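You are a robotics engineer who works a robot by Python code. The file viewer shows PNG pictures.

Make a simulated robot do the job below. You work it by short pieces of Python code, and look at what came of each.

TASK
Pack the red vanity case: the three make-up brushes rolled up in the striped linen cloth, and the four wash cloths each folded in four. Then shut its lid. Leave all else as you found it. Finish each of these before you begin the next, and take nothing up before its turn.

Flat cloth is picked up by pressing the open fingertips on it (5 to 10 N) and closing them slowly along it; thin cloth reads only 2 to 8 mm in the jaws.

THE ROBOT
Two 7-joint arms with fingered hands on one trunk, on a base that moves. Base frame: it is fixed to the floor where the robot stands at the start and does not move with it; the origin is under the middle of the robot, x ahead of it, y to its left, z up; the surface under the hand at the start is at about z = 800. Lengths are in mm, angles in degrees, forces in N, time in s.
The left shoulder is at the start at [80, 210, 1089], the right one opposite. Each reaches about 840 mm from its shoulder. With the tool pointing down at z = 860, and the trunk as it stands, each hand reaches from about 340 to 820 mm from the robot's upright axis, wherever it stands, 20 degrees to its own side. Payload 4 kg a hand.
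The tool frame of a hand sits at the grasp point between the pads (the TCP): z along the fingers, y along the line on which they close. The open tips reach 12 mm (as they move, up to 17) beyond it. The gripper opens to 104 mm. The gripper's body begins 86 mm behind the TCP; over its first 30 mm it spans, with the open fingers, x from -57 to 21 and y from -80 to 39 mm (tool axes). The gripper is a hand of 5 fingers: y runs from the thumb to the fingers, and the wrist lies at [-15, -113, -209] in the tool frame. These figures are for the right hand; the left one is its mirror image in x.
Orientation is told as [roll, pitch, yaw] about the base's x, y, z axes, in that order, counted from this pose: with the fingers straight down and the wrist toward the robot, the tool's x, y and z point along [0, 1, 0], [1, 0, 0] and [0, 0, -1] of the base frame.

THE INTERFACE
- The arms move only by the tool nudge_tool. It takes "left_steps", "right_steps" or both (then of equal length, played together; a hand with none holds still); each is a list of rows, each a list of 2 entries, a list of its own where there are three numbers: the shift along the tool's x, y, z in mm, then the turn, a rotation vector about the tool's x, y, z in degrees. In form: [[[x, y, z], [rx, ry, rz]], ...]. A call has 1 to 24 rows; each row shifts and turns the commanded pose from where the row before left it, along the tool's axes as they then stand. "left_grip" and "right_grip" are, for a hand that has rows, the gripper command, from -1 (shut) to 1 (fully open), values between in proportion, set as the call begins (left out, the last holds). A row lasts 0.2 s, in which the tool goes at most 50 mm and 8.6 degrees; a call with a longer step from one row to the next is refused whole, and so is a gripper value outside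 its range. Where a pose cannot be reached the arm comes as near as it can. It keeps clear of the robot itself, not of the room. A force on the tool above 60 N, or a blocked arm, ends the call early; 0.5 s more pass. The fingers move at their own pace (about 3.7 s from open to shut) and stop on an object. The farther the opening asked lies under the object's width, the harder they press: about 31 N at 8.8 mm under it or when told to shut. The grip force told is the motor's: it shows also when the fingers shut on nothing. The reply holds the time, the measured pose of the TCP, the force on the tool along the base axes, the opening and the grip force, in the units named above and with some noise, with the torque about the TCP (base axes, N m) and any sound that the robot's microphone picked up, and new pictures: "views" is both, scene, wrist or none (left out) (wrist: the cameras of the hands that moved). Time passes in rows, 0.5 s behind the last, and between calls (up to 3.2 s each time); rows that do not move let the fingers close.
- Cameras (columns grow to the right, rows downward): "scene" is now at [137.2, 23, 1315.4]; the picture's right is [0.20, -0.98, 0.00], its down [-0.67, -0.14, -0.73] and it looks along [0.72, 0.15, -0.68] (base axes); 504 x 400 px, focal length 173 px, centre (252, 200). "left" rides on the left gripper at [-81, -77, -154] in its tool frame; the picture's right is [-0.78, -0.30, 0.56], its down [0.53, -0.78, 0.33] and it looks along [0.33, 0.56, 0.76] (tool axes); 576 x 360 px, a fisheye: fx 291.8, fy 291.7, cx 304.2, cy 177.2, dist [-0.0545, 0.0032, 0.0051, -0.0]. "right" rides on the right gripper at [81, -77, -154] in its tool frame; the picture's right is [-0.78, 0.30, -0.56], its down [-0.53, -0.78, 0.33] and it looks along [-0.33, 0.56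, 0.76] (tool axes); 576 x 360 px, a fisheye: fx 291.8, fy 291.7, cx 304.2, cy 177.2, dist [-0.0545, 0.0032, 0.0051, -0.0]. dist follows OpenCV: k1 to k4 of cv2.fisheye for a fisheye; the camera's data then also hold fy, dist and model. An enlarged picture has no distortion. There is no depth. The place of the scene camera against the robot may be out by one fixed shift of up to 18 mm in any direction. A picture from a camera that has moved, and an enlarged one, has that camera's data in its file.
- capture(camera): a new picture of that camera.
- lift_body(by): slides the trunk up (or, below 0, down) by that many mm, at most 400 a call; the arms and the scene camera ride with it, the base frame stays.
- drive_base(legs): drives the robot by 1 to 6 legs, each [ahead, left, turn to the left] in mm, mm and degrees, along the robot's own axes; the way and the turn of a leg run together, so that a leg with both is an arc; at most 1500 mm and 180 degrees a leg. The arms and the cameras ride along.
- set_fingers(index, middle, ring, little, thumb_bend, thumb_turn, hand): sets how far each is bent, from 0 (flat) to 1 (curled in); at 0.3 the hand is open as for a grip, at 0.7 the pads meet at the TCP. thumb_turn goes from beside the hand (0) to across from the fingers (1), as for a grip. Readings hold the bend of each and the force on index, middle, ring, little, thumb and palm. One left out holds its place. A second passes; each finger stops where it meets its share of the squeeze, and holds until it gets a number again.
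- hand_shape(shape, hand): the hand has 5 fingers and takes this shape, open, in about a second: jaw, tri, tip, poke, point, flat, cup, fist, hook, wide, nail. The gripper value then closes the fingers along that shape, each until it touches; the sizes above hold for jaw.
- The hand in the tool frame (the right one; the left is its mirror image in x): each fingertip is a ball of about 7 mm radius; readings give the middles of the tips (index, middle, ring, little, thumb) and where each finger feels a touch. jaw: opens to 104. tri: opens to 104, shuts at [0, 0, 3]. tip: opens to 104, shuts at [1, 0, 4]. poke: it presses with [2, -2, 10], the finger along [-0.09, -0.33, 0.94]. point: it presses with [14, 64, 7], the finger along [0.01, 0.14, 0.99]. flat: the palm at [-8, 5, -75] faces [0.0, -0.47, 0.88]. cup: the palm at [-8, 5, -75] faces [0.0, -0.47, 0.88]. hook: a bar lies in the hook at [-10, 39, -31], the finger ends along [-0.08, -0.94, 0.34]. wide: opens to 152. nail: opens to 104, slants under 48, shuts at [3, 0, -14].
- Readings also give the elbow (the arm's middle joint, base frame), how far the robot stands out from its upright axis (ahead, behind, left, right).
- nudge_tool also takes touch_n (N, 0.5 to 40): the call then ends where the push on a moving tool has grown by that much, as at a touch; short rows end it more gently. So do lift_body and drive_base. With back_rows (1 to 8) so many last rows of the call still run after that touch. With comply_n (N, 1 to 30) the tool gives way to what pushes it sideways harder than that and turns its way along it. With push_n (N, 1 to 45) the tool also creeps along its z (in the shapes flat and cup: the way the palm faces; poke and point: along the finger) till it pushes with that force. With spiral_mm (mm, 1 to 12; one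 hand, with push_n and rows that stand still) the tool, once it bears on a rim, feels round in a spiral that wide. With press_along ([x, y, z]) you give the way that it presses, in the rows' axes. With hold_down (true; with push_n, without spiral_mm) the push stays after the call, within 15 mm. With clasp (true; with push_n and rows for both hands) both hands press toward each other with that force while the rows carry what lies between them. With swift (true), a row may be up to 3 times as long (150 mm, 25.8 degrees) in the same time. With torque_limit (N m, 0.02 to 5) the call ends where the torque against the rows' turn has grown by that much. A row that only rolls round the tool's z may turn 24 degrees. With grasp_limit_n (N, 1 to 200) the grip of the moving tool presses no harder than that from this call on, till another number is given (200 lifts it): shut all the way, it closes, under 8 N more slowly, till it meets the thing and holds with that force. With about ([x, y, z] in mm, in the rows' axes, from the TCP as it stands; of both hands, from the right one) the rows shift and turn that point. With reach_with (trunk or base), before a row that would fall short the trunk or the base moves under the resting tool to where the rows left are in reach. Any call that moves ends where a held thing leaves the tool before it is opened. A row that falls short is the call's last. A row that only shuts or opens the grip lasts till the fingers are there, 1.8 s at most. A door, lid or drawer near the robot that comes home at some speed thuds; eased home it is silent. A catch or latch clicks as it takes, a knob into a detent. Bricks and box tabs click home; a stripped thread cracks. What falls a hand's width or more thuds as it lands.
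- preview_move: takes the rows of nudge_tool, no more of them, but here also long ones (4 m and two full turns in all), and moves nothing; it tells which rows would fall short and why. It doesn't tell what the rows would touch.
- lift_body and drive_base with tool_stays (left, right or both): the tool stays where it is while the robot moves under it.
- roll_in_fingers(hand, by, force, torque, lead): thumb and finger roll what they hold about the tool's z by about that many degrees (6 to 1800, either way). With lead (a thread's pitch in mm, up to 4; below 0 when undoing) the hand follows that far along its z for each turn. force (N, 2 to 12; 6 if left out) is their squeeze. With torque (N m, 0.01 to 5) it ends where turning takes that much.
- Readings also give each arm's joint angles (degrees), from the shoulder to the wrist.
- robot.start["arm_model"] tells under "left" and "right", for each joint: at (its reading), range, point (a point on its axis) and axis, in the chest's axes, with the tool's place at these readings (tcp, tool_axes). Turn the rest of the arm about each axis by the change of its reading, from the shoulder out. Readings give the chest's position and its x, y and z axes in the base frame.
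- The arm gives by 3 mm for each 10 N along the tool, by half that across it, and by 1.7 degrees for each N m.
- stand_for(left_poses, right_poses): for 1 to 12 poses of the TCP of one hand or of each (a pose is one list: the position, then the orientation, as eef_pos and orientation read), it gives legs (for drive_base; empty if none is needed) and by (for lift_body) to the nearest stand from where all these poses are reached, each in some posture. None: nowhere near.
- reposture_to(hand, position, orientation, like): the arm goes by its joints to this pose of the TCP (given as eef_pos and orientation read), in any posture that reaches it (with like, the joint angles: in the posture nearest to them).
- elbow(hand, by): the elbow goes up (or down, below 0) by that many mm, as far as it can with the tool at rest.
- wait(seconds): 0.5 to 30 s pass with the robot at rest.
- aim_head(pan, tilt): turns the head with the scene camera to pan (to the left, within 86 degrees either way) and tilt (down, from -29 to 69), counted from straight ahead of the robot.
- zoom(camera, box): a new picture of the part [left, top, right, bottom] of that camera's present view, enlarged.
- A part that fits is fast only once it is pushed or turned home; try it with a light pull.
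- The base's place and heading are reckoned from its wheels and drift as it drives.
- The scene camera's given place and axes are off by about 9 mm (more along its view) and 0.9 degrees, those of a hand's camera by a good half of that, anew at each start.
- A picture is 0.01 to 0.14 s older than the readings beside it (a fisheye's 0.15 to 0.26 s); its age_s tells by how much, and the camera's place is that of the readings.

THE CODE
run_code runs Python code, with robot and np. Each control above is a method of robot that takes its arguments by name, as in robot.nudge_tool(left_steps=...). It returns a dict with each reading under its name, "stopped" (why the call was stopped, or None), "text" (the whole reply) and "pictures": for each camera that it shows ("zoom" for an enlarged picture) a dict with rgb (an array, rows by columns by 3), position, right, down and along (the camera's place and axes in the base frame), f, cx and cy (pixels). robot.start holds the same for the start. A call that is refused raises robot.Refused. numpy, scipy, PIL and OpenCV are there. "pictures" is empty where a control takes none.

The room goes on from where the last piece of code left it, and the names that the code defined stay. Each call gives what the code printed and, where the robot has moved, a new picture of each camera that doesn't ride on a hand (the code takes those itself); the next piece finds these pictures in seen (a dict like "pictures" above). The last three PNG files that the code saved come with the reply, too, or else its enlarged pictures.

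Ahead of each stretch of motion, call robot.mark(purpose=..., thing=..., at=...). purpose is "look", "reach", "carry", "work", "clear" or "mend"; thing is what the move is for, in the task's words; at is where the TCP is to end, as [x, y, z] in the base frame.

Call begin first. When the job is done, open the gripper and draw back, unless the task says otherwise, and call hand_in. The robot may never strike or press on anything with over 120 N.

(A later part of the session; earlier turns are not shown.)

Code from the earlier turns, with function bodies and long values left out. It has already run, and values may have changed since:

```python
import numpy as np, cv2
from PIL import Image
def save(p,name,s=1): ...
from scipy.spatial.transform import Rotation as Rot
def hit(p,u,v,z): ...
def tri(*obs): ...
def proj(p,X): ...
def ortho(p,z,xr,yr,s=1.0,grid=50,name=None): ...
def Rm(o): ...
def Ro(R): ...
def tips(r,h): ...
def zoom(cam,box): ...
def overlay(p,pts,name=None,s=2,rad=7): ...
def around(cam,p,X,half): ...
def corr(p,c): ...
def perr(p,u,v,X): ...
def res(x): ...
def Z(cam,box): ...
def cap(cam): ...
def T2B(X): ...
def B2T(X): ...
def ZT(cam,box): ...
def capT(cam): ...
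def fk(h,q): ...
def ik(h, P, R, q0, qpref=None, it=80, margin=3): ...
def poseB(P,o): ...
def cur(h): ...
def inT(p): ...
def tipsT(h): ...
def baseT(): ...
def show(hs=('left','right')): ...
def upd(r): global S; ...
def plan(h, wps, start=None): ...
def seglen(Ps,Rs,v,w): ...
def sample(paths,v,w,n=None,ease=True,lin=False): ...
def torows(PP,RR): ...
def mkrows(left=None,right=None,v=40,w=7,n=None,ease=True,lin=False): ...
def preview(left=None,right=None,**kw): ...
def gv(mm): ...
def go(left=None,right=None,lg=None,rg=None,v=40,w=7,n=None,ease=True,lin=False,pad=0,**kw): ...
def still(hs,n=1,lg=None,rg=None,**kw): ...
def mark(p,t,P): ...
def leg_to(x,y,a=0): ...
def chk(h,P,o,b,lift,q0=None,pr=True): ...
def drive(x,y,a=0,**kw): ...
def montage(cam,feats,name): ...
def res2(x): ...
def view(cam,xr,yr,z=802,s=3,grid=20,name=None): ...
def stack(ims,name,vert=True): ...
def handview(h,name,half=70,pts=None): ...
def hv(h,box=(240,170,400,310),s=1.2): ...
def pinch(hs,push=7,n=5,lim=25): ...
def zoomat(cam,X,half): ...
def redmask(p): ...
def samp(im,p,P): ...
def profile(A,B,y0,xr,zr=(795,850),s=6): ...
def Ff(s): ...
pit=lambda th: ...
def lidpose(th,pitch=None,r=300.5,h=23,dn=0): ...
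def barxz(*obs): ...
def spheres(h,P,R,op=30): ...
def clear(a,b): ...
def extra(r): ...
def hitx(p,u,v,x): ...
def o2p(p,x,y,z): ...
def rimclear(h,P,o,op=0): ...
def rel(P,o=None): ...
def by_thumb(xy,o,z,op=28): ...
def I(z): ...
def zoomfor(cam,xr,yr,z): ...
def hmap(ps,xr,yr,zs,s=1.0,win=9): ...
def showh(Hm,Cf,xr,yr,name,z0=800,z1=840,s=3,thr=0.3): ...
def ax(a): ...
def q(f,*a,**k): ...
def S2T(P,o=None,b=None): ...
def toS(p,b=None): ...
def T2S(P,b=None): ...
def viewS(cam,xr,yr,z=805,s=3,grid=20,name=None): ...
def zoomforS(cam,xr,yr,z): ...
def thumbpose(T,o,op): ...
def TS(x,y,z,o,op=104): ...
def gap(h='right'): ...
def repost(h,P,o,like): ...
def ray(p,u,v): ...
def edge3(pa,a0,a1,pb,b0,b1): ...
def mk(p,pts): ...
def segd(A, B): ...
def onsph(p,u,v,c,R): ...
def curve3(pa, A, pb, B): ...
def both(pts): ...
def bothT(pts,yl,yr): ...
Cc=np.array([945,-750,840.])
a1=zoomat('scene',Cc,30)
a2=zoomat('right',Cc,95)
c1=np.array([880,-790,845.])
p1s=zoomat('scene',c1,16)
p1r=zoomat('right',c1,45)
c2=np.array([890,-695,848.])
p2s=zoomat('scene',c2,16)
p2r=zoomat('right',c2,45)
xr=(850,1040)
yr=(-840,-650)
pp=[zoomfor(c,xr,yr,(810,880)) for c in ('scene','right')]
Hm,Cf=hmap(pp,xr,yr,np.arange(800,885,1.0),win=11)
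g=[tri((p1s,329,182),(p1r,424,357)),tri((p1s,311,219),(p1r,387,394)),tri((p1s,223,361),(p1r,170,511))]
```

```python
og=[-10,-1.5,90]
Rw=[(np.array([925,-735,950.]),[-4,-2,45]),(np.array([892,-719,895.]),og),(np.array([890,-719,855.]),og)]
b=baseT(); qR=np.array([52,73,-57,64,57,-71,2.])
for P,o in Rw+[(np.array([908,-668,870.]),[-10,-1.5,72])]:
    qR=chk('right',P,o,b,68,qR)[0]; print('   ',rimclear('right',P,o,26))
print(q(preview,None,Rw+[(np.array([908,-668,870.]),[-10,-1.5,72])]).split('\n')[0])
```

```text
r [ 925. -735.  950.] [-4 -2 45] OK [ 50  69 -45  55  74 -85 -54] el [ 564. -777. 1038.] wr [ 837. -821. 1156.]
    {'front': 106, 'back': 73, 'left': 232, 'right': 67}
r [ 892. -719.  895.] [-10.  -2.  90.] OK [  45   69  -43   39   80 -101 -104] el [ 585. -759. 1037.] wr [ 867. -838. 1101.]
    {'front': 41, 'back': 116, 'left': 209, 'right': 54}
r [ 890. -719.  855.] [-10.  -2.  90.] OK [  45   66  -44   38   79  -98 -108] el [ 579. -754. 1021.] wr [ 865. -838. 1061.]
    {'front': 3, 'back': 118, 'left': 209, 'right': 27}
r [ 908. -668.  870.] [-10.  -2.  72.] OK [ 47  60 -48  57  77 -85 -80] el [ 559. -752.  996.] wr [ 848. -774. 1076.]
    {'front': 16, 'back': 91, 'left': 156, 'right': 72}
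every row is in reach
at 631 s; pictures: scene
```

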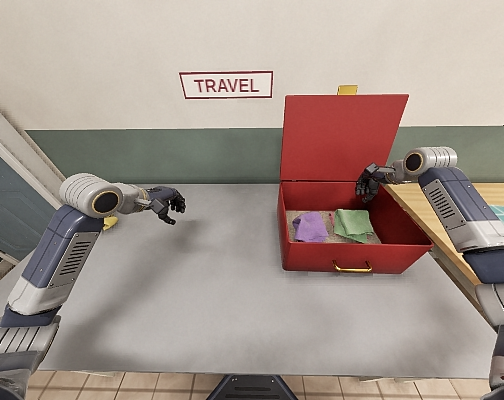

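```python
og=[-2,-1.5,92]
Rw=[(np.array([925,-735,950.]),[-1,-2,45]),(np.array([892,-719,900.]),og),(np.array([890,-719,856.]),og)]
print([rimclear('right',P,o,26) for P,o in Rw])
mark('mend','green wash cloth',Rw[-1][0])
go(right=Rw,v=20,w=7); show(['right']); print(tipsT('right').round().tolist())
Cc=np.array([890,-719,850.])
stack([I(zoomat('scene',Cc,20)),I(zoomat('right',Cc,85))],'a.png',False)
```

```text
[{'front': 107, 'back': 70, 'left': 233, 'right': 65}, {'front': 67, 'back': 108, 'left': 208, 'right': 55}, {'front': 29, 'back': 109, 'left': 208, 'right': 32}]
right [ 890.1 -719.8  856.3] [-2.  -1.6 91.8] open 26.0 gf 0.0 F [ 1.2 -1.3  0.4] ff [0.0, 0.0, 0.0, 0.0, 0.0, 0.1] q [39, 74, -54, 23, 88, -100, -110] el [ 612. -750. 1062.]
t 634.5 base [ 317.1 -347.     0.5] chest z 1157.2 stopped None
[[883.0, -700.0, 852.0], [901.0, -699.0, 854.0], [917.0, -698.0, 858.0], [932.0, -697.0, 870.0], [891.0, -741.0, 853.0]]
at 635 s; pictures: scene, a.png
```

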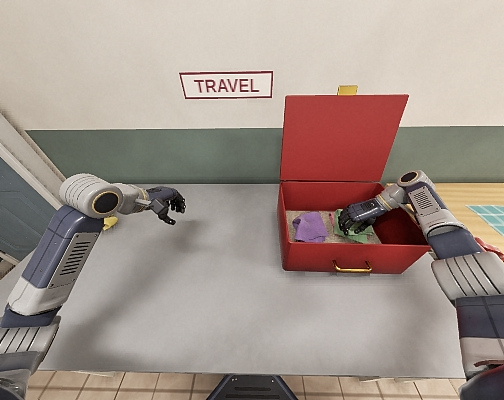

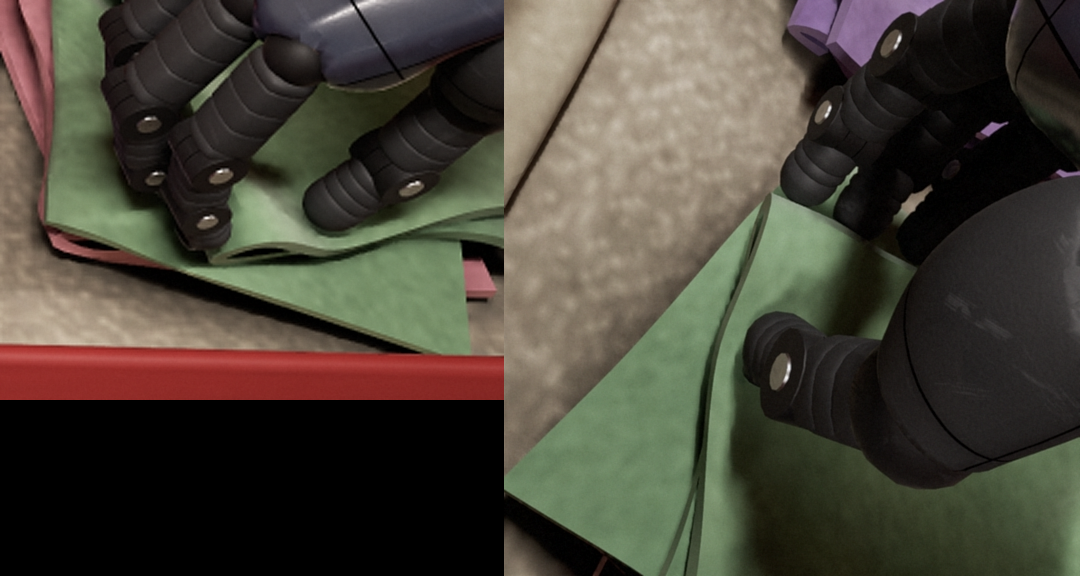

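```python
og=[-2,8,92]
go(right=[(np.array([891,-718,849.]),og)],v=10,w=5); show(['right'])
go(right=[(np.array([891,-707,847.]),og)],rg=0,n=5,ease=False,pad=4,grasp_limit_n=15); show(['right']); print(gap('right'))
stack([I(zoomat('scene',Cc,20)),I(zoomat('right',Cc,85))],'a.png',False)
```

```text
right [ 890.7 -717.9  849. ] [-1.9  8.3 92.3] open 26.0 gf 0.0 F [ 2.  -1.5  0.3] ff [0.0, 0.1, 0.1, 0.0, 0.0, 0.0] q [41, 72, -58, 35, 82, -96, -102] el [ 604. -755. 1053.]
t 635.5 base [ 317.1 -347.     0.5] chest z 1157.2 stopped None
right [ 891.2 -706.9  847. ] [-1.8  7.7 92.3] open 0.0 gf 14.7 F [ 0.1 -0.1 -0.1] ff [0.1, 0.0, 0.0, 0.0, 0.0, 0.1] q [41, 72, -60, 36, 84, -96, -101] el [ 603. -756. 1052.]
t 637.4 base [ 317.1 -347.     0.5] chest z 1156.0 stopped None
[15.4, 17.9]
at 638 s; pictures: scene, a.png
```

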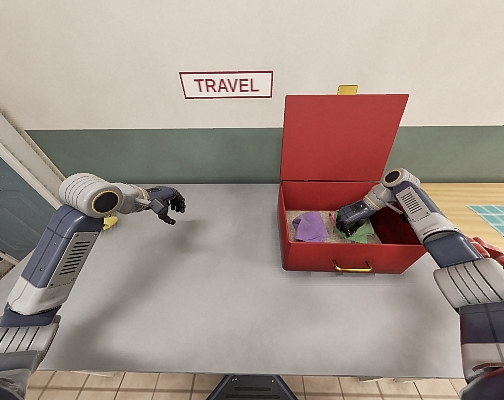

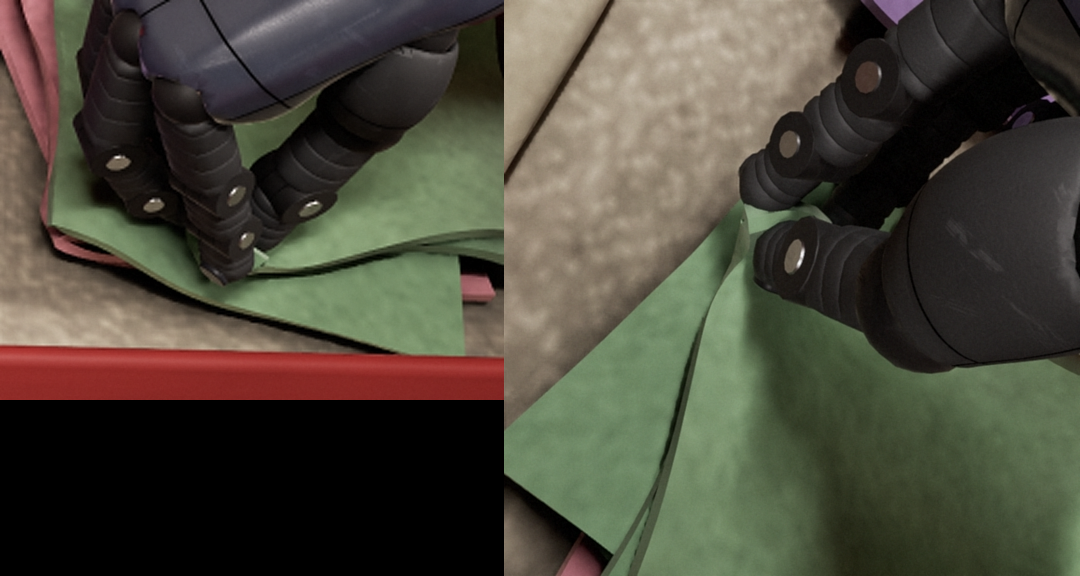

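```python
go(right=[(np.array([894,-701,860.]),[-2,6,89]),(np.array([901,-685,862.]),[-2,3,81]),(np.array([905,-679,857.]),[-2,0,78])],v=8,w=5); show(['right']); print(gap('right'))
stack([I(zoomat('scene',np.array([900,-745,845.]),28)),I(zoomat('right',np.array([885,-740,845.]),120))],'a.png',False)
```

```text
right [ 904.4 -678.9  857.1] [-2.   0.  77.8] open 0.0 gf 14.0 F [ 0.1 -2.8  0.5] ff [0.1, 0.0, 0.0, 0.1, 0.1, 0.0] q [43, 68, -55, 42, 86, -90, -86] el [ 589. -757. 1032.]
t 639.4 base [ 317.1 -347.     0.5] chest z 1156.0 stopped None
[15.1, 19.0]
at 639 s; pictures: scene, a.png
```

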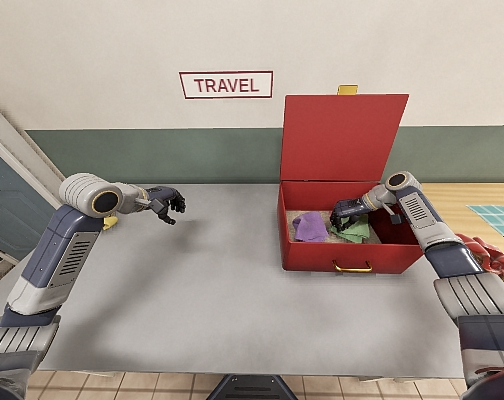

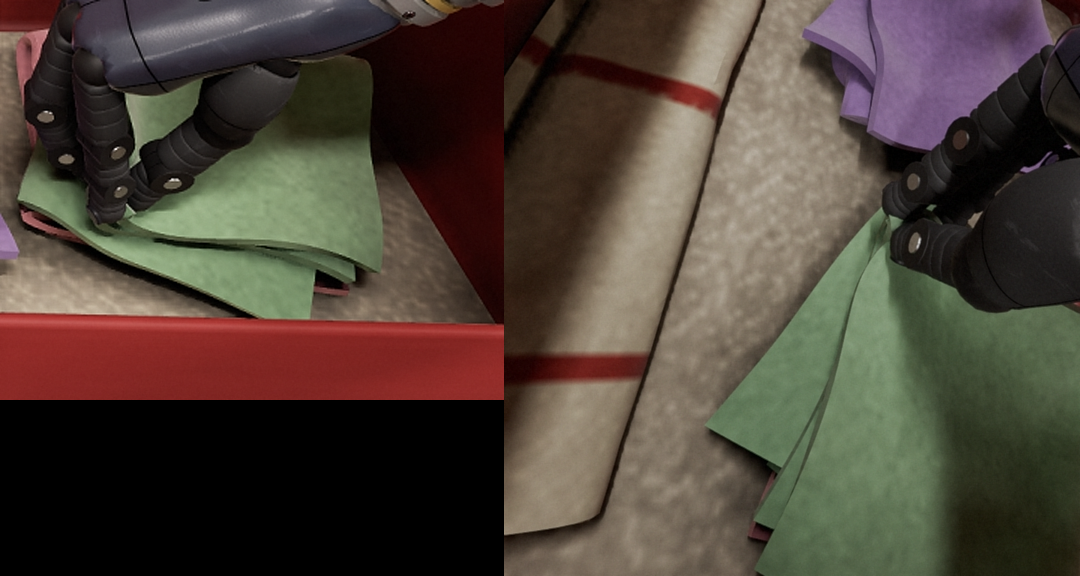

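```python
ps=zoomat('scene',np.array([900,-745,845.]),28); pr=zoomat('right',np.array([885,-760,830.]),90)
stack([I(ps),I(pr)],'a.png',False)
print(hit(ps,20,203,825).round(), hit(ps,381,271,828).round(), hit(ps,355,280,826).round(), hit(ps,348,292,815).round())
view('right',(830,960),(-840,-640),822,4,10,'b.png')
```

```text
[ 916. -656.  825.] [ 878. -794.  828.] [ 875. -782.  826.] [ 877. -785.  815.]
at 639 s; pictures: a.png, b.png
```

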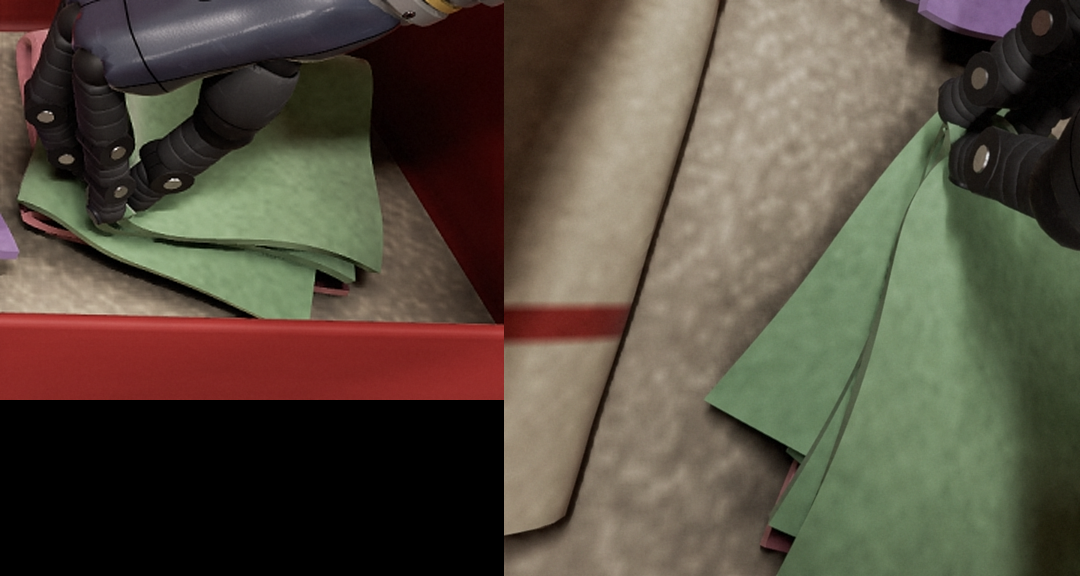

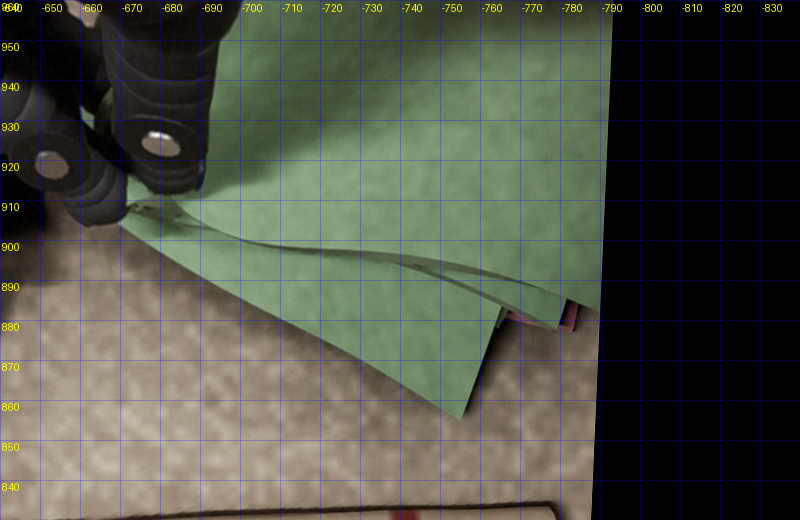

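```python
go(right=[(np.array([908,-684,880.]),[-2,0,78]),(np.array([914,-671,886.]),[-2,-2,73]),(np.array([914,-664,862.]),[-2,-2,72])],v=9,w=5); show(['right']); print(gap('right'))
ps=zoomat('scene',np.array([900,-735,845.]),28); pr=zoomat('right',np.array([885,-745,830.]),90)
stack([I(ps),I(pr)],'a.png',False)
view('right',(830,960),(-840,-640),822,4,10,'b.png')
```

```text
right [ 914.4 -663.6  861.7] [-2.3 -2.  72. ] open 0.0 gf 15.0 F [ 0.9 -2.2  0.9] ff [0.0, 0.1, 0.0, 0.0, 0.0, 0.0] q [44, 66, -55, 46, 86, -86, -79] el [ 585. -757. 1026.]
t 641.5 base [ 317.1 -347.     0.5] chest z 1157.0 stopped None
[14.7, 17.5]
at 642 s; pictures: scene, a.png, b.png
```

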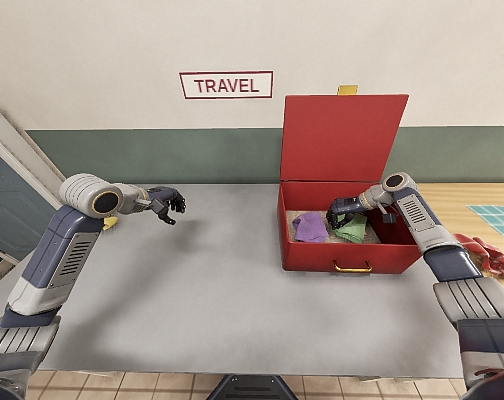

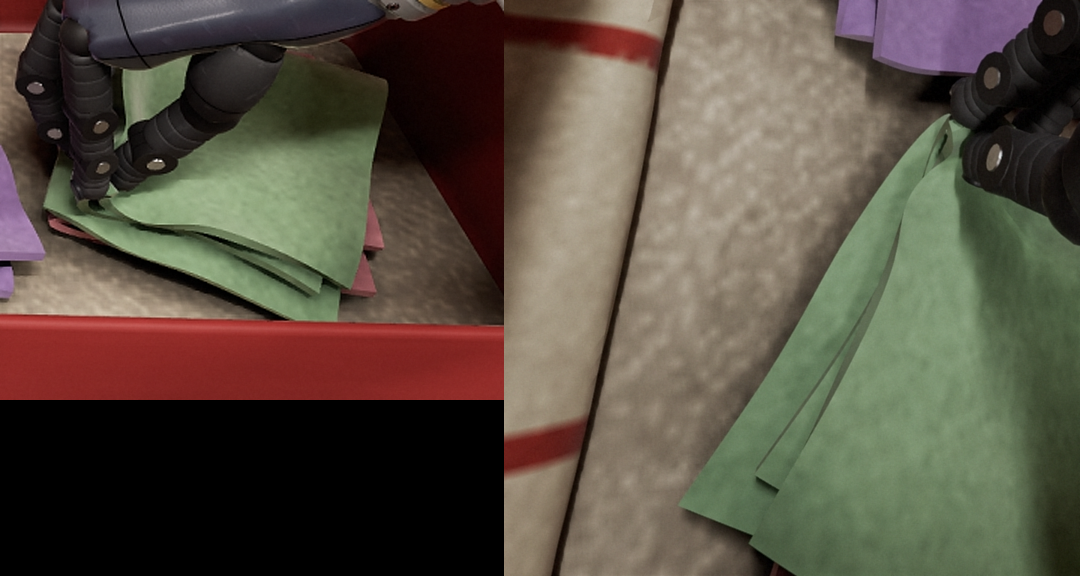

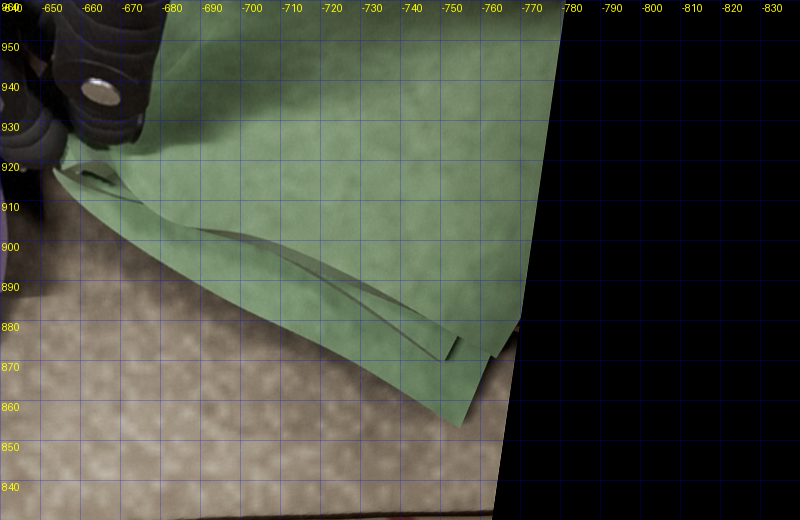

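```python
mark('clear','green wash cloth',[900,-640,1010])
go(right=[(np.array([914,-664,864.]),[-2,-2,72])],rg=24,n=2,ease=False,pad=4)
go(right=[(np.array([914,-664,905.]),[-2,-2,70]),(np.array([920,-650,975.]),[0,-4,50]),(np.array([920,-640,1020.]),[0,-4,25])],v=24,w=7,pad=1); show(['right'])
Cc=np.array([940,-660,835.])
a1=zoomat('scene',Cc,48); a2=zoomat('right',Cc,120)
stack([I(a1).resize((756,600),Image.LANCZOS),I(a2)],'a.png',False)
view('right',(820,1060),(-850,-470),830,2.8,20,'b.png')
```

```text
right [ 919.7 -640.5 1020.6] [ 0.1 -4.3 24.7] open 24.6 gf 0.1 F [ 1.3 -1.3 -0.8] ff [0.1, 0.1, 0.0, 0.1, 0.1, 0.0] q [51, 74, -53, 79, 70, -80, -8] el [ 567. -791. 1062.]
t 645.3 base [ 317.1 -347.     0.5] chest z 1156.4 stopped None
at 645 s; pictures: scene, a.png, b.png
```

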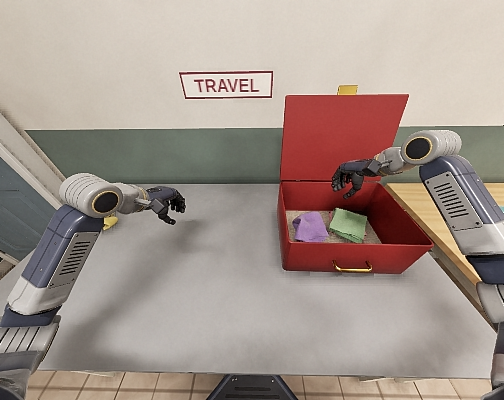

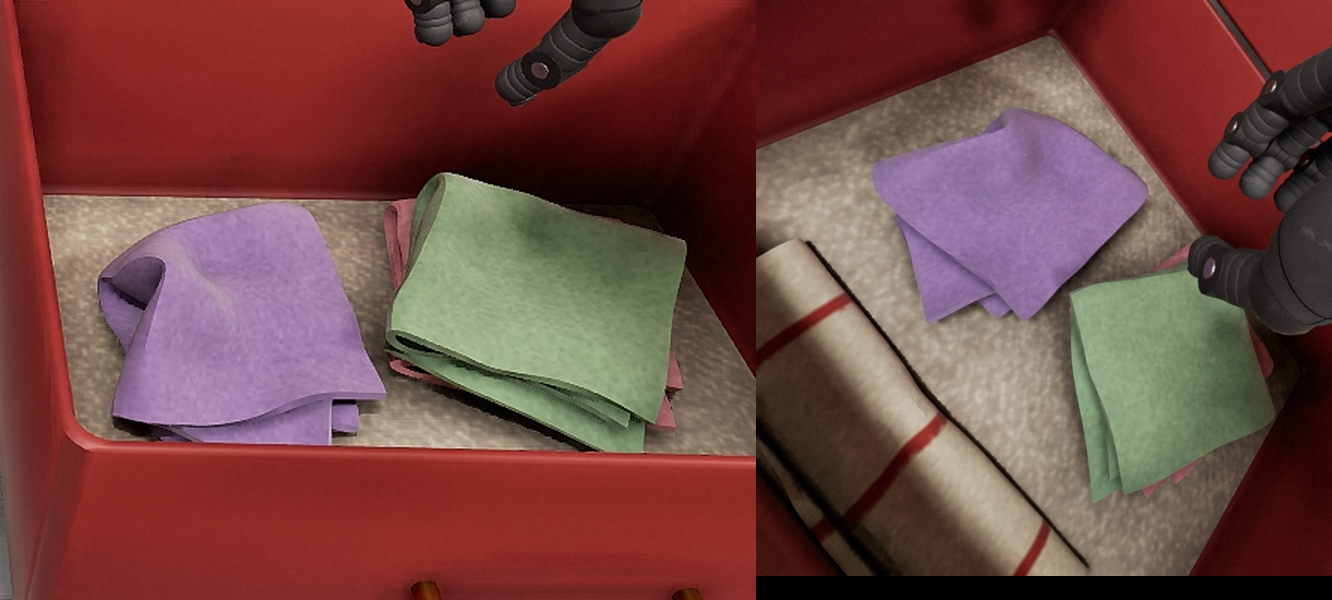

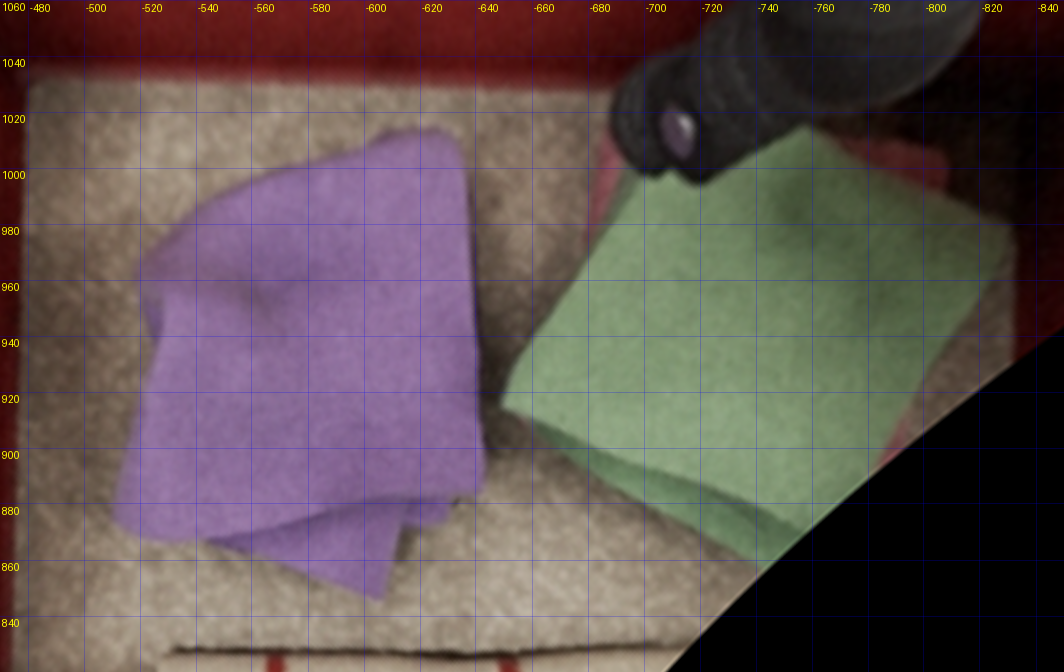

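```python
a=zoomat('right',np.array([868,-595,820.]),32); c=zoomat('right',np.array([920,-525,830.]),36); d=zoomat('scene',np.array([925,-545,830.]),13); e=zoomat('scene',np.array([885,-595,825.]),13)
stack([I(a),I(c)],'a.png',False); stack([I(d).resize((756,600),Image.LANCZOS),I(e).resize((756,600),Image.LANCZOS)],'b.png',False)
import os,glob; print(sorted(glob.glob('*_zoom.png'),key=os.path.getmtime)[-25:])
```

```text
[]
at 645 s; pictures: a.png, b.png
```

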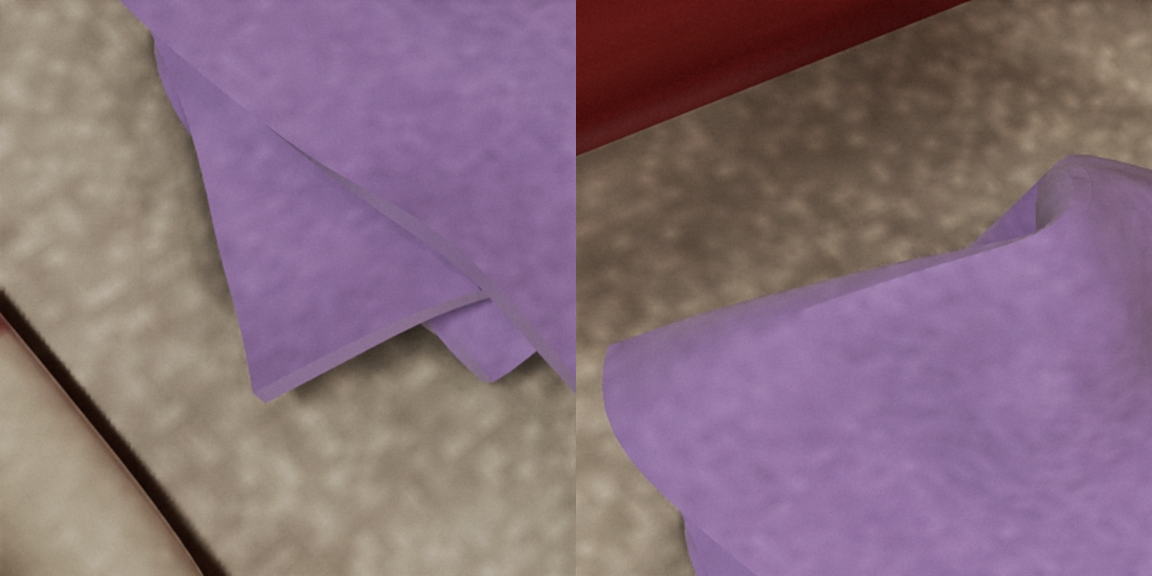

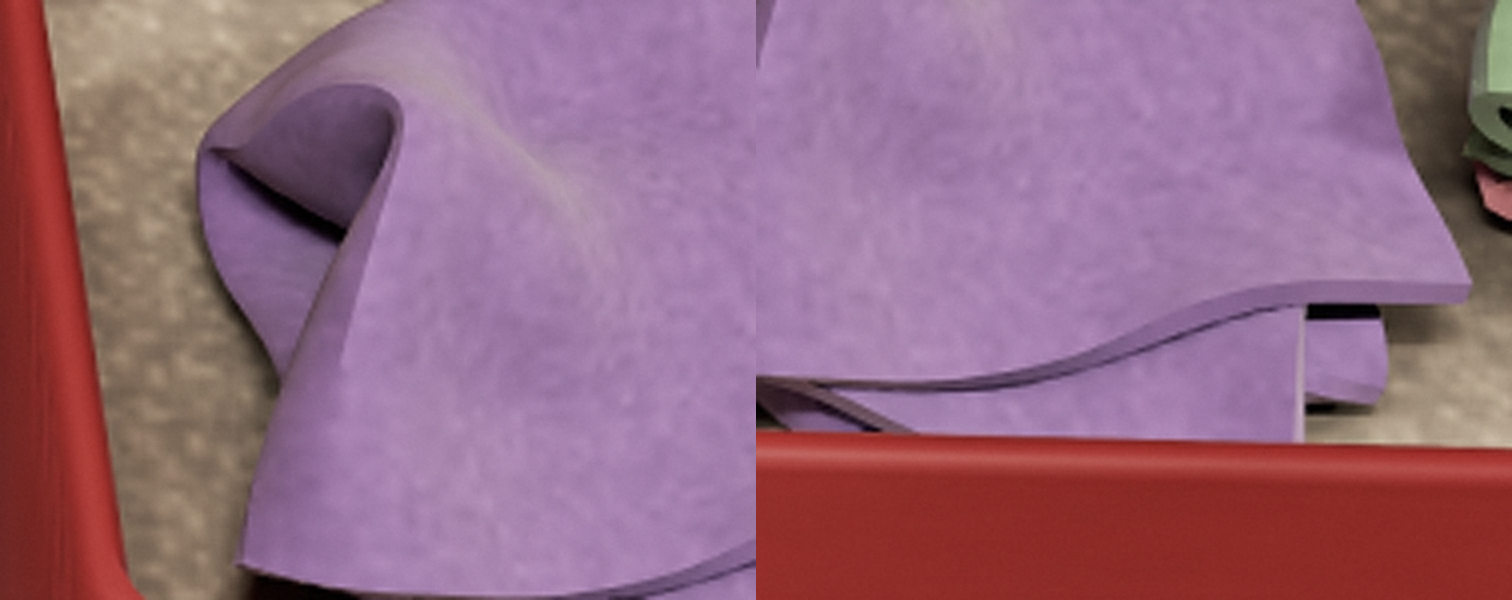

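```python
xr=(850,1030); yr=(-650,-480)
pp=[zoomfor(c,xr,yr,(805,865)) for c in ('scene','right')]
Hm,Cf=hmap(pp,xr,yr,np.arange(800,866,1.0),win=11)
showh(Hm,Cf,xr,yr,'c.png',805,865,4,0.25)
for x in (880,895,910,925,940): print(x,[int(Hm[xr[1]-x,yr[1]-y]) for y in range(-500,-600,-8)])
print(tri((d,243,565),(c,30,365)), curve3(d,[(262,450),(290,360),(340,240)],c,np.array([(35,345),(200,297),(330,265),(460,235),(510,200)],float)))
```

```text
880 [850, 865, 820, 842, 842, 838, 834, 833, 823, 822, 823, 824, 826]
895 [805, 865, 863, 852, 849, 843, 842, 833, 829, 828, 827, 827, 828]
910 [805, 806, 836, 856, 857, 857, 850, 845, 836, 834, 831, 829, 828]
925 [805, 806, 806, 865, 865, 865, 865, 855, 853, 843, 842, 837, 835]
940 [805, 806, 816, 816, 817, 826, 834, 862, 861, 863, 841, 840, 840]
(array([ 863.1, -518.7,  796.5]), [20.5, 20.5]) [(array([ 863.5, -521.3,  833.6]), [13.9, 13.9]), (array([ 861.5, -525.7,  863.6]), [8.5, 8.5]), (array([ 857.3, -532.4,  904.4]), [2.8, 2.8])]
at 645 s; pictures: c.png
```

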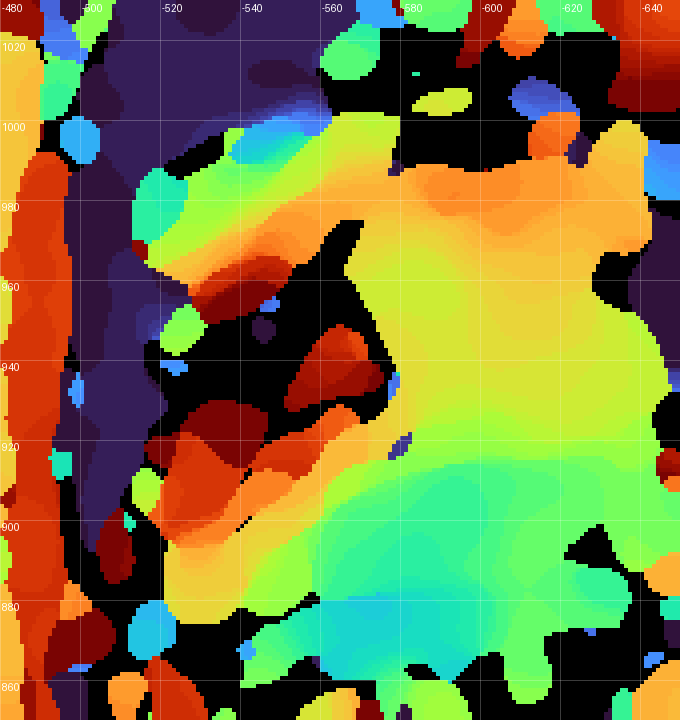

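```python
og=[0,4,92]
Rw=[(np.array([905,-570,965.]),[0,0,62]),(np.array([894,-529,900.]),og),(np.array([893,-528,838.]),og)]
print([rimclear('right',P+[0,5,0],o,25) for P,o in Rw]); print(q(preview,None,Rw).split('\n')[0])
b=baseT(); qR=np.array([51,74,-53,79,70,-80,-8.])
for P,o in Rw: qR=chk('right',P,o,b,68,qR)[0]
```

```text
[{'front': 107, 'back': 93, 'left': 64, 'right': 212}, {'front': 78, 'back': 103, 'left': 9, 'right': 210}, {'front': 29, 'back': 104, 'left': 8, 'right': 182}]
every row is in reach
r [ 905. -570.  965.] [ 0  0 62] OK [ 39  68 -48  66  78 -90 -45] el [ 603. -739. 1035.] wr [ 862. -677. 1174.]
r [ 894. -529.  900.] [ 0  4 92] OK [ 28  67 -50  53  80 -97 -75] el [ 630. -698. 1030.] wr [ 909. -627. 1117.]
r [ 893. -528.  838.] [ 0  4 92] OK [ 28  62 -52  50  77 -91 -80] el [ 619. -692. 1006.] wr [ 908. -626. 1055.]
at 645 s; pictures: scene
```

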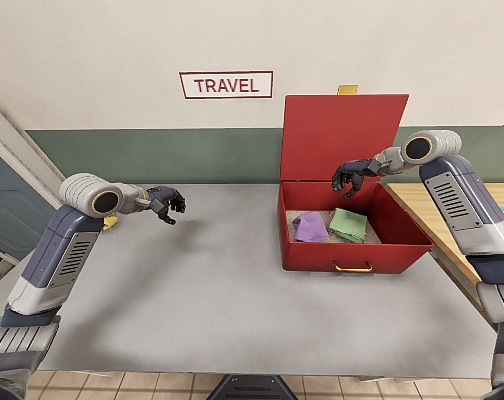

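```python
mark('mend','purple wash cloth',Rw[-1][0])
go(right=Rw,v=20,w=7); show(['right']); print(tipsT('right').round().tolist())
Cc=np.array([893,-528,835.])
stack([I(zoomat('scene',Cc,20)),I(zoomat('right',Cc,85))],'a.png',False)
```

```text
right [ 892.7 -527.9  837.6] [ 0.   4.2 92.3] open 24.6 gf 0.1 F [ 1.6 -0.5  0. ] ff [0.0, 0.0, 0.1, 0.1, 0.0, 0.0] q [30, 65, -62, 51, 85, -87, -78] el [ 623. -709. 1023.]
t 648.6 base [ 317.1 -347.     0.5] chest z 1157.8 stopped None
[[886.0, -510.0, 832.0], [903.0, -508.0, 832.0], [920.0, -508.0, 836.0], [935.0, -503.0, 847.0], [893.0, -548.0, 836.0]]
at 649 s; pictures: scene, a.png
```

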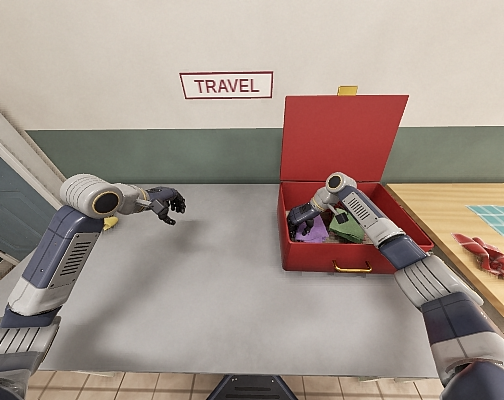

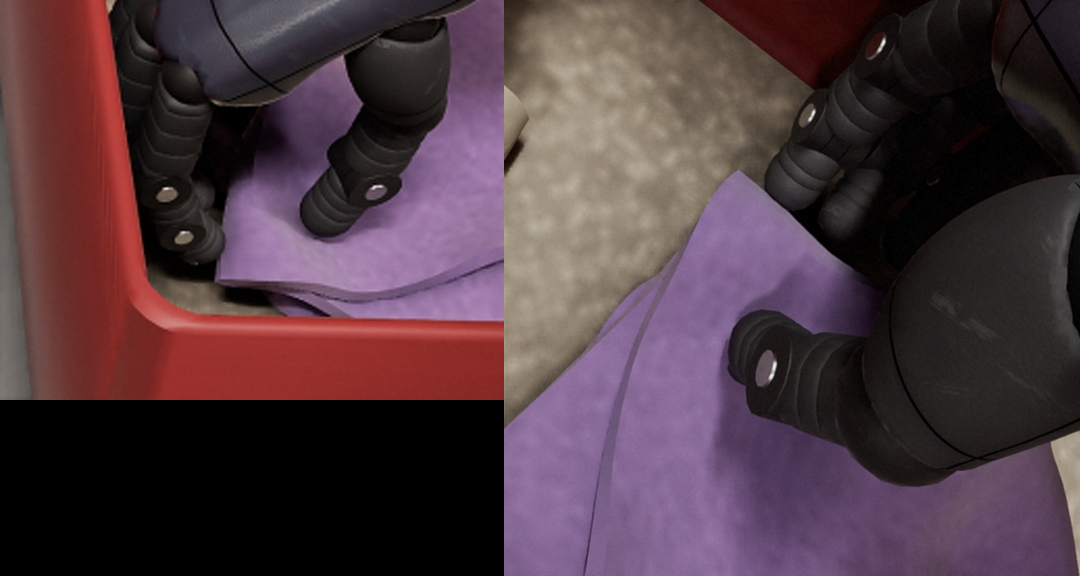

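```python
go(right=[(np.array([893,-526,833.]),og)],rg=0,n=2,ease=False,pad=8,grasp_limit_n=20); show(['right']); print(gap('right'))
stack([I(zoomat('scene',Cc,20)),I(zoomat('right',Cc,85))],'a.png',False)
```

```text
right [ 893.1 -526.6  833.4] [ 0.1  3.7 91.8] open 0.0 gf 20.4 F [ 1.5 -1.1  0.9] ff [0.0, 0.0, 0.1, 0.0, 0.0, 0.0] q [30, 64, -61, 51, 85, -87, -79] el [ 622. -708. 1020.]
t 651.2 base [ 317.1 -347.     0.5] chest z 1157.8 stopped None
[16.5, 20.4]
at 651 s; pictures: scene, a.png
```

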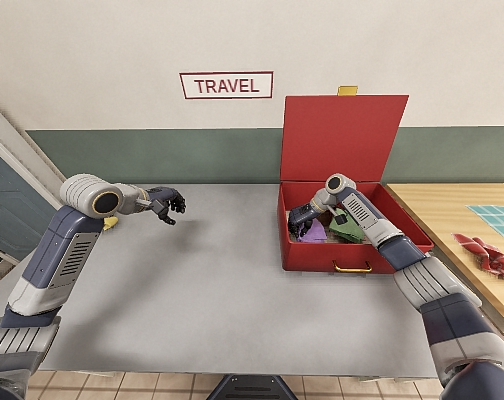

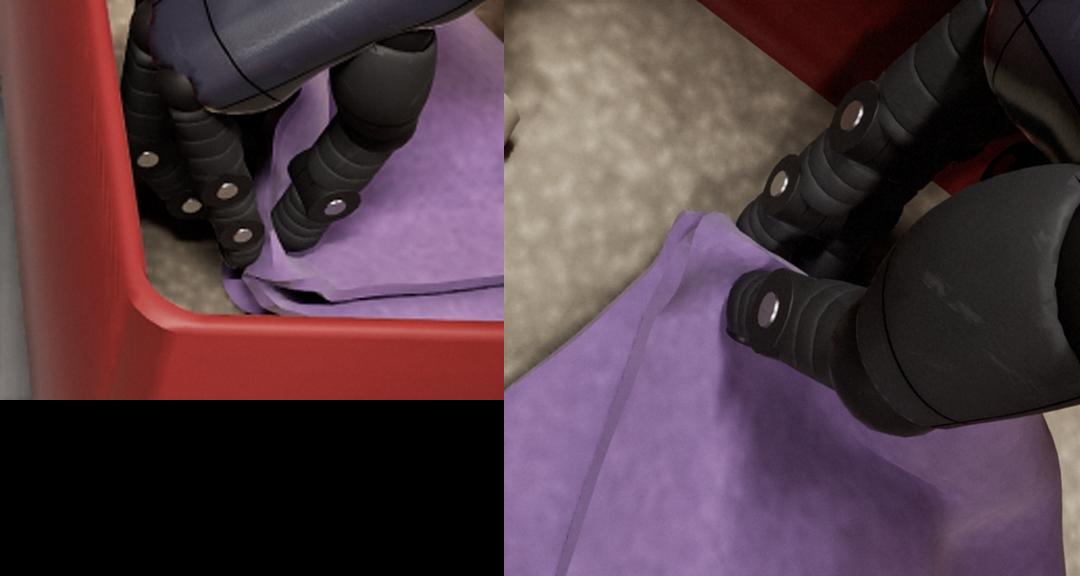

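```python
Rw=[(np.array([900,-535,930.]),[0,2,90]),(np.array([895,-535,1060.]),[0,-3,75]),(np.array([865,-515,1180.]),[0,-10,55]),(np.array([825,-440,1215.]),[0,-15,35]),(np.array([810,-360,1195.]),[0,-15,20]),(np.array([812,-335,1130.]),[0,-15,15])]
print(q(preview,None,Rw).split('\n')[0])
go(right=Rw[:3],v=30,w=7); show(['right']); print(gap('right'))
Cc=cur('right')[0]-[0,0,120]
stack([I(zoomat('scene',Cc,70)),I(capT('right')),I(zoomat('left',Cc,80))],'a.png',False)
```

```text
every row is in reach
right [ 863.5 -514.1 1179.5] [-0.2 -9.8 55.1] open 0.0 gf 19.6 F [ 1.4 -0.8  0. ] ff [0.0, 0.0, 0.1, 0.0, 0.1, 0.0] q [40, 91, -42, 76, 94, -92, -17] el [ 621. -763. 1148.]
t 654.2 base [ 317.  -347.     0.5] chest z 1156.9 stopped None
[15.9, 19.7]
at 655 s; pictures: scene, a.png
```

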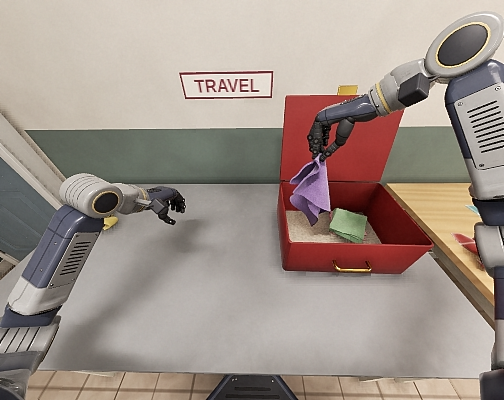

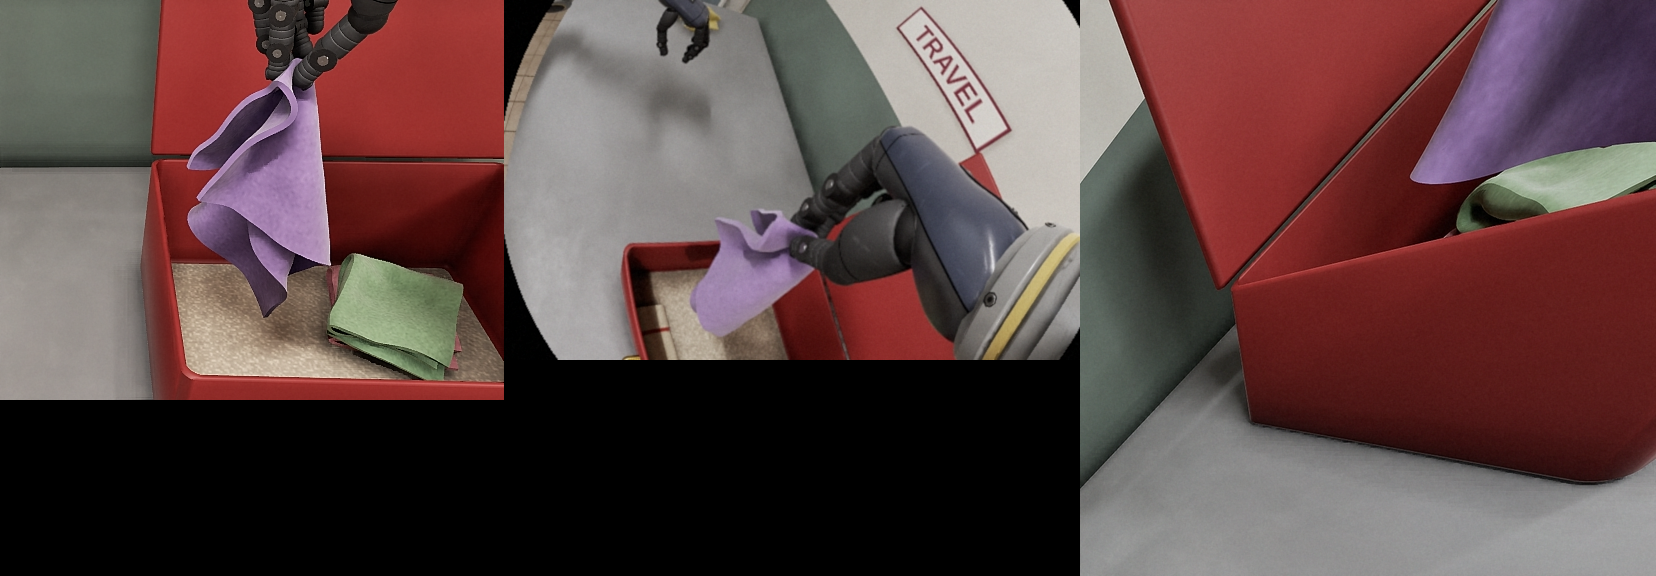

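```python
ps=zoomat('scene',Cc,70); pr=zoomat('right',Cc,75)
o,d=ray(ps,265,317); print([(o+d*(x-o[0])/d[0]).round().tolist() for x in (830,850,870,890)])
stack([I(ps),I(pr)],'a.png',False)
Rw=[(np.array([840,-480,1228.]),[0,-15,42]),(np.array([815,-400,1232.]),[0,-18,28]),(np.array([812,-350,1195.]),[0,-15,20]),(np.array([815,-340,1120.]),[0,-12,15])]
print(q(preview,None,Rw).split('\n')[0])
qR=np.array([40,91,-42,76,94,-92,-17.])
for P,o in Rw: qR=chk('right',P,o,b,68,qR)[0]
```

```text
[[830.0, -537.0, 957.0], [850.0, -547.0, 933.0], [870.0, -557.0, 909.0], [890.0, -567.0, 885.0]]
every row is in reach
r [ 840. -480. 1228.] [  0 -15  42] OK [ 36  92 -33  86  80 -95   4] el [ 636. -739. 1149.] wr [ 725. -601. 1401.]
r [ 815. -400. 1232.] [  0 -18  28] OK [ 27  97 -41  97  67 -95  34] el [ 657. -705. 1181.] wr [ 667. -494. 1396.]
r [ 812. -350. 1195.] [  0 -15  20] OK [  17   98  -49   98   58 -100   48] el [ 678. -658. 1185.] wr [ 660. -420. 1368.]
r [ 815. -340. 1120.] [  0 -12  15] OK [  15   88  -56  102   49 -101   55] el [ 683. -647. 1139.] wr [ 667. -394. 1301.]
at 660 s; pictures: scene, a.png
```

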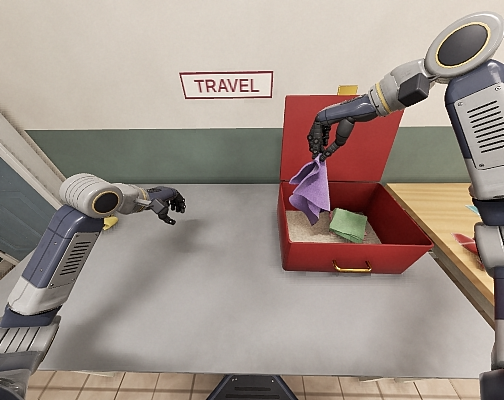

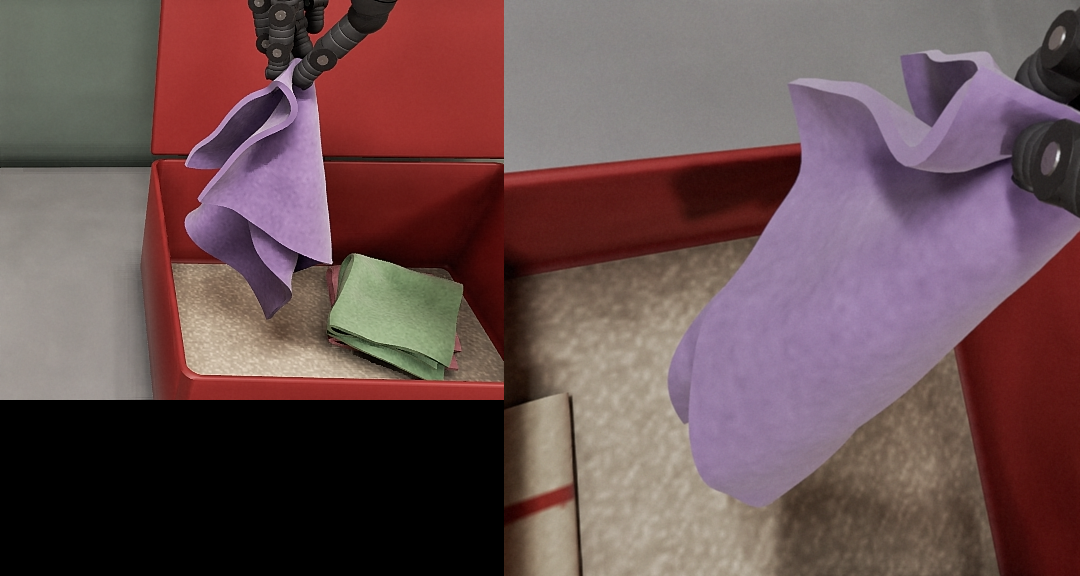

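```python
c1=tri((ps,199,199),(pr,286,82)); c2=tri((ps,188,165),(pr,402,54)); print(c1,c2)
P0=cur('right')[0]; Rz=Rot.from_euler('z',-55,degrees=True)
print(Rz.apply(c1[0]-P0).round(),Rz.apply(c2[0]-P0).round())
e1=curve3(pr,[(320,84),(360,90),(385,125),(410,158),(450,130),(470,95)],ps,np.array([(199,199),(215,175),(240,150),(265,132),(290,122),(297,100),(290,80)],float))
for e in e1: print(e, Rz.apply(e[0]-P0).round())
e2=curve3(pr,[(293,130),(297,175),(270,225)],ps,np.array([(199,199),(208,203),(230,207),(255,225),(290,250),(330,265)],float))
for e in e2: print(e, Rz.apply(e[0]-P0).round())
```

```text
(array([ 846.7, -466.4, 1075.2]), [0.9, 0.9]) (array([ 886.7, -462.3, 1080. ]), [0.8, 0.8])
[  29.   41. -104.] [ 56.  11. -99.]
(array([ 851.6, -472.5, 1086.7]), [0.0, 0.0]) [ 27.  34. -93.]
(array([ 813.5, -505.1, 1178.5]), [0.0, 0.0]) [-21.  46.  -1.]
(array([ 881.5, -483.3, 1068.6]), [0.0, 0.0]) [  36.    3. -111.]
(array([ 915.5, -486.4, 1024.1]), [0.0, 0.0]) [  52.  -27. -155.]
(array([ 837.2, -513.5, 1170.6]), [0.1, 0.1]) [-15.  22.  -9.]
(array([ 838.2, -508.7, 1179.5]), [0.0, 0.0]) [-10.  24.   0.]
(array([ 848.6, -481.1, 1068.7]), [0.1, 0.1]) [  18.   31. -111.]
(array([ 849.8, -494.4, 1063.2]), [0.2, 0.2]) [   8.   23. -116.]
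(array([ 840.9, -507.5, 1057.6]), [0.0, 0.0]) [  -8.   22. -122.]
at 660 s; pictures: none, as the robot has not moved
```

```python
Rw=[(np.array([842,-485,1228.]),[0,-13,46]),(np.array([815,-395,1230.]),[0,-15,38]),(np.array([808,-358,1190.]),[0,-12,35]),(np.array([807,-353,1120.]),[0,-10,35])]
oL=[-55,0,0]; GL=np.array([807,-318,1022.]); PreL=GL-Rm(oL)[:,2]*110
Lw=[(np.array([840,-130,1000.]),[-10,-7,-12]),(np.array([830,-160,1030.]),[-25,-4,-8]),(np.array([815,-200,1065.]),[-45,-1,-3]),(PreL,oL)]
for l,r_ in zip(Lw+[(GL,oL)],Rw+[Rw[-1]]): print(clear(spheres('left',l[0],Rm(l[1]),36),spheres('right',r_[0],Rm(r_[1]),0))[0])
print(q(preview,Lw+[(GL,oL)],Rw+[Rw[-1]]).split('\n')[0])
mark('mend','purple wash cloth',Rw[-1][0])
go(left=Lw,right=Rw,lg=36,v=26,w=7,pad=3); show(['left','right'])
Cc=np.array([810,-315,1020.])
ps=zoomat('scene',Cc,40); pl=zoomat('left',Cc,85); pr=zoomat('right',Cc,75)
stack([I(ps),I(pl),I(pr)],'a.png',False)
```

```text
306
211
173
100
78
every row is in reach
left [ 807.2 -227.7 1085.3] [-55.1   0.   -0.1] open 35.9 gf 0.1 F [ 0.8 -1.1 -0.5] ff [0.0, 0.1, 0.0, 0.0, 0.0, 0.0] q [46, 48, -35, 110, 71, -84, 50] el [537.  22. 946.]
right [ 807.  -352.3 1119.8] [  0.1 -10.1  35.2] open 0.0 gf 19.5 F [ 1.9 -0.7 -1.2] ff [0.0, 0.0, 0.0, 0.0, 0.1, 0.1] q [29, 96, -62, 102, 73, -79, 38] el [ 654. -720. 1179.]
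t 663.8 base [ 317.1 -347.     0.5] chest z 1157.5 stopped None
at 665 s; pictures: scene, a.png
```

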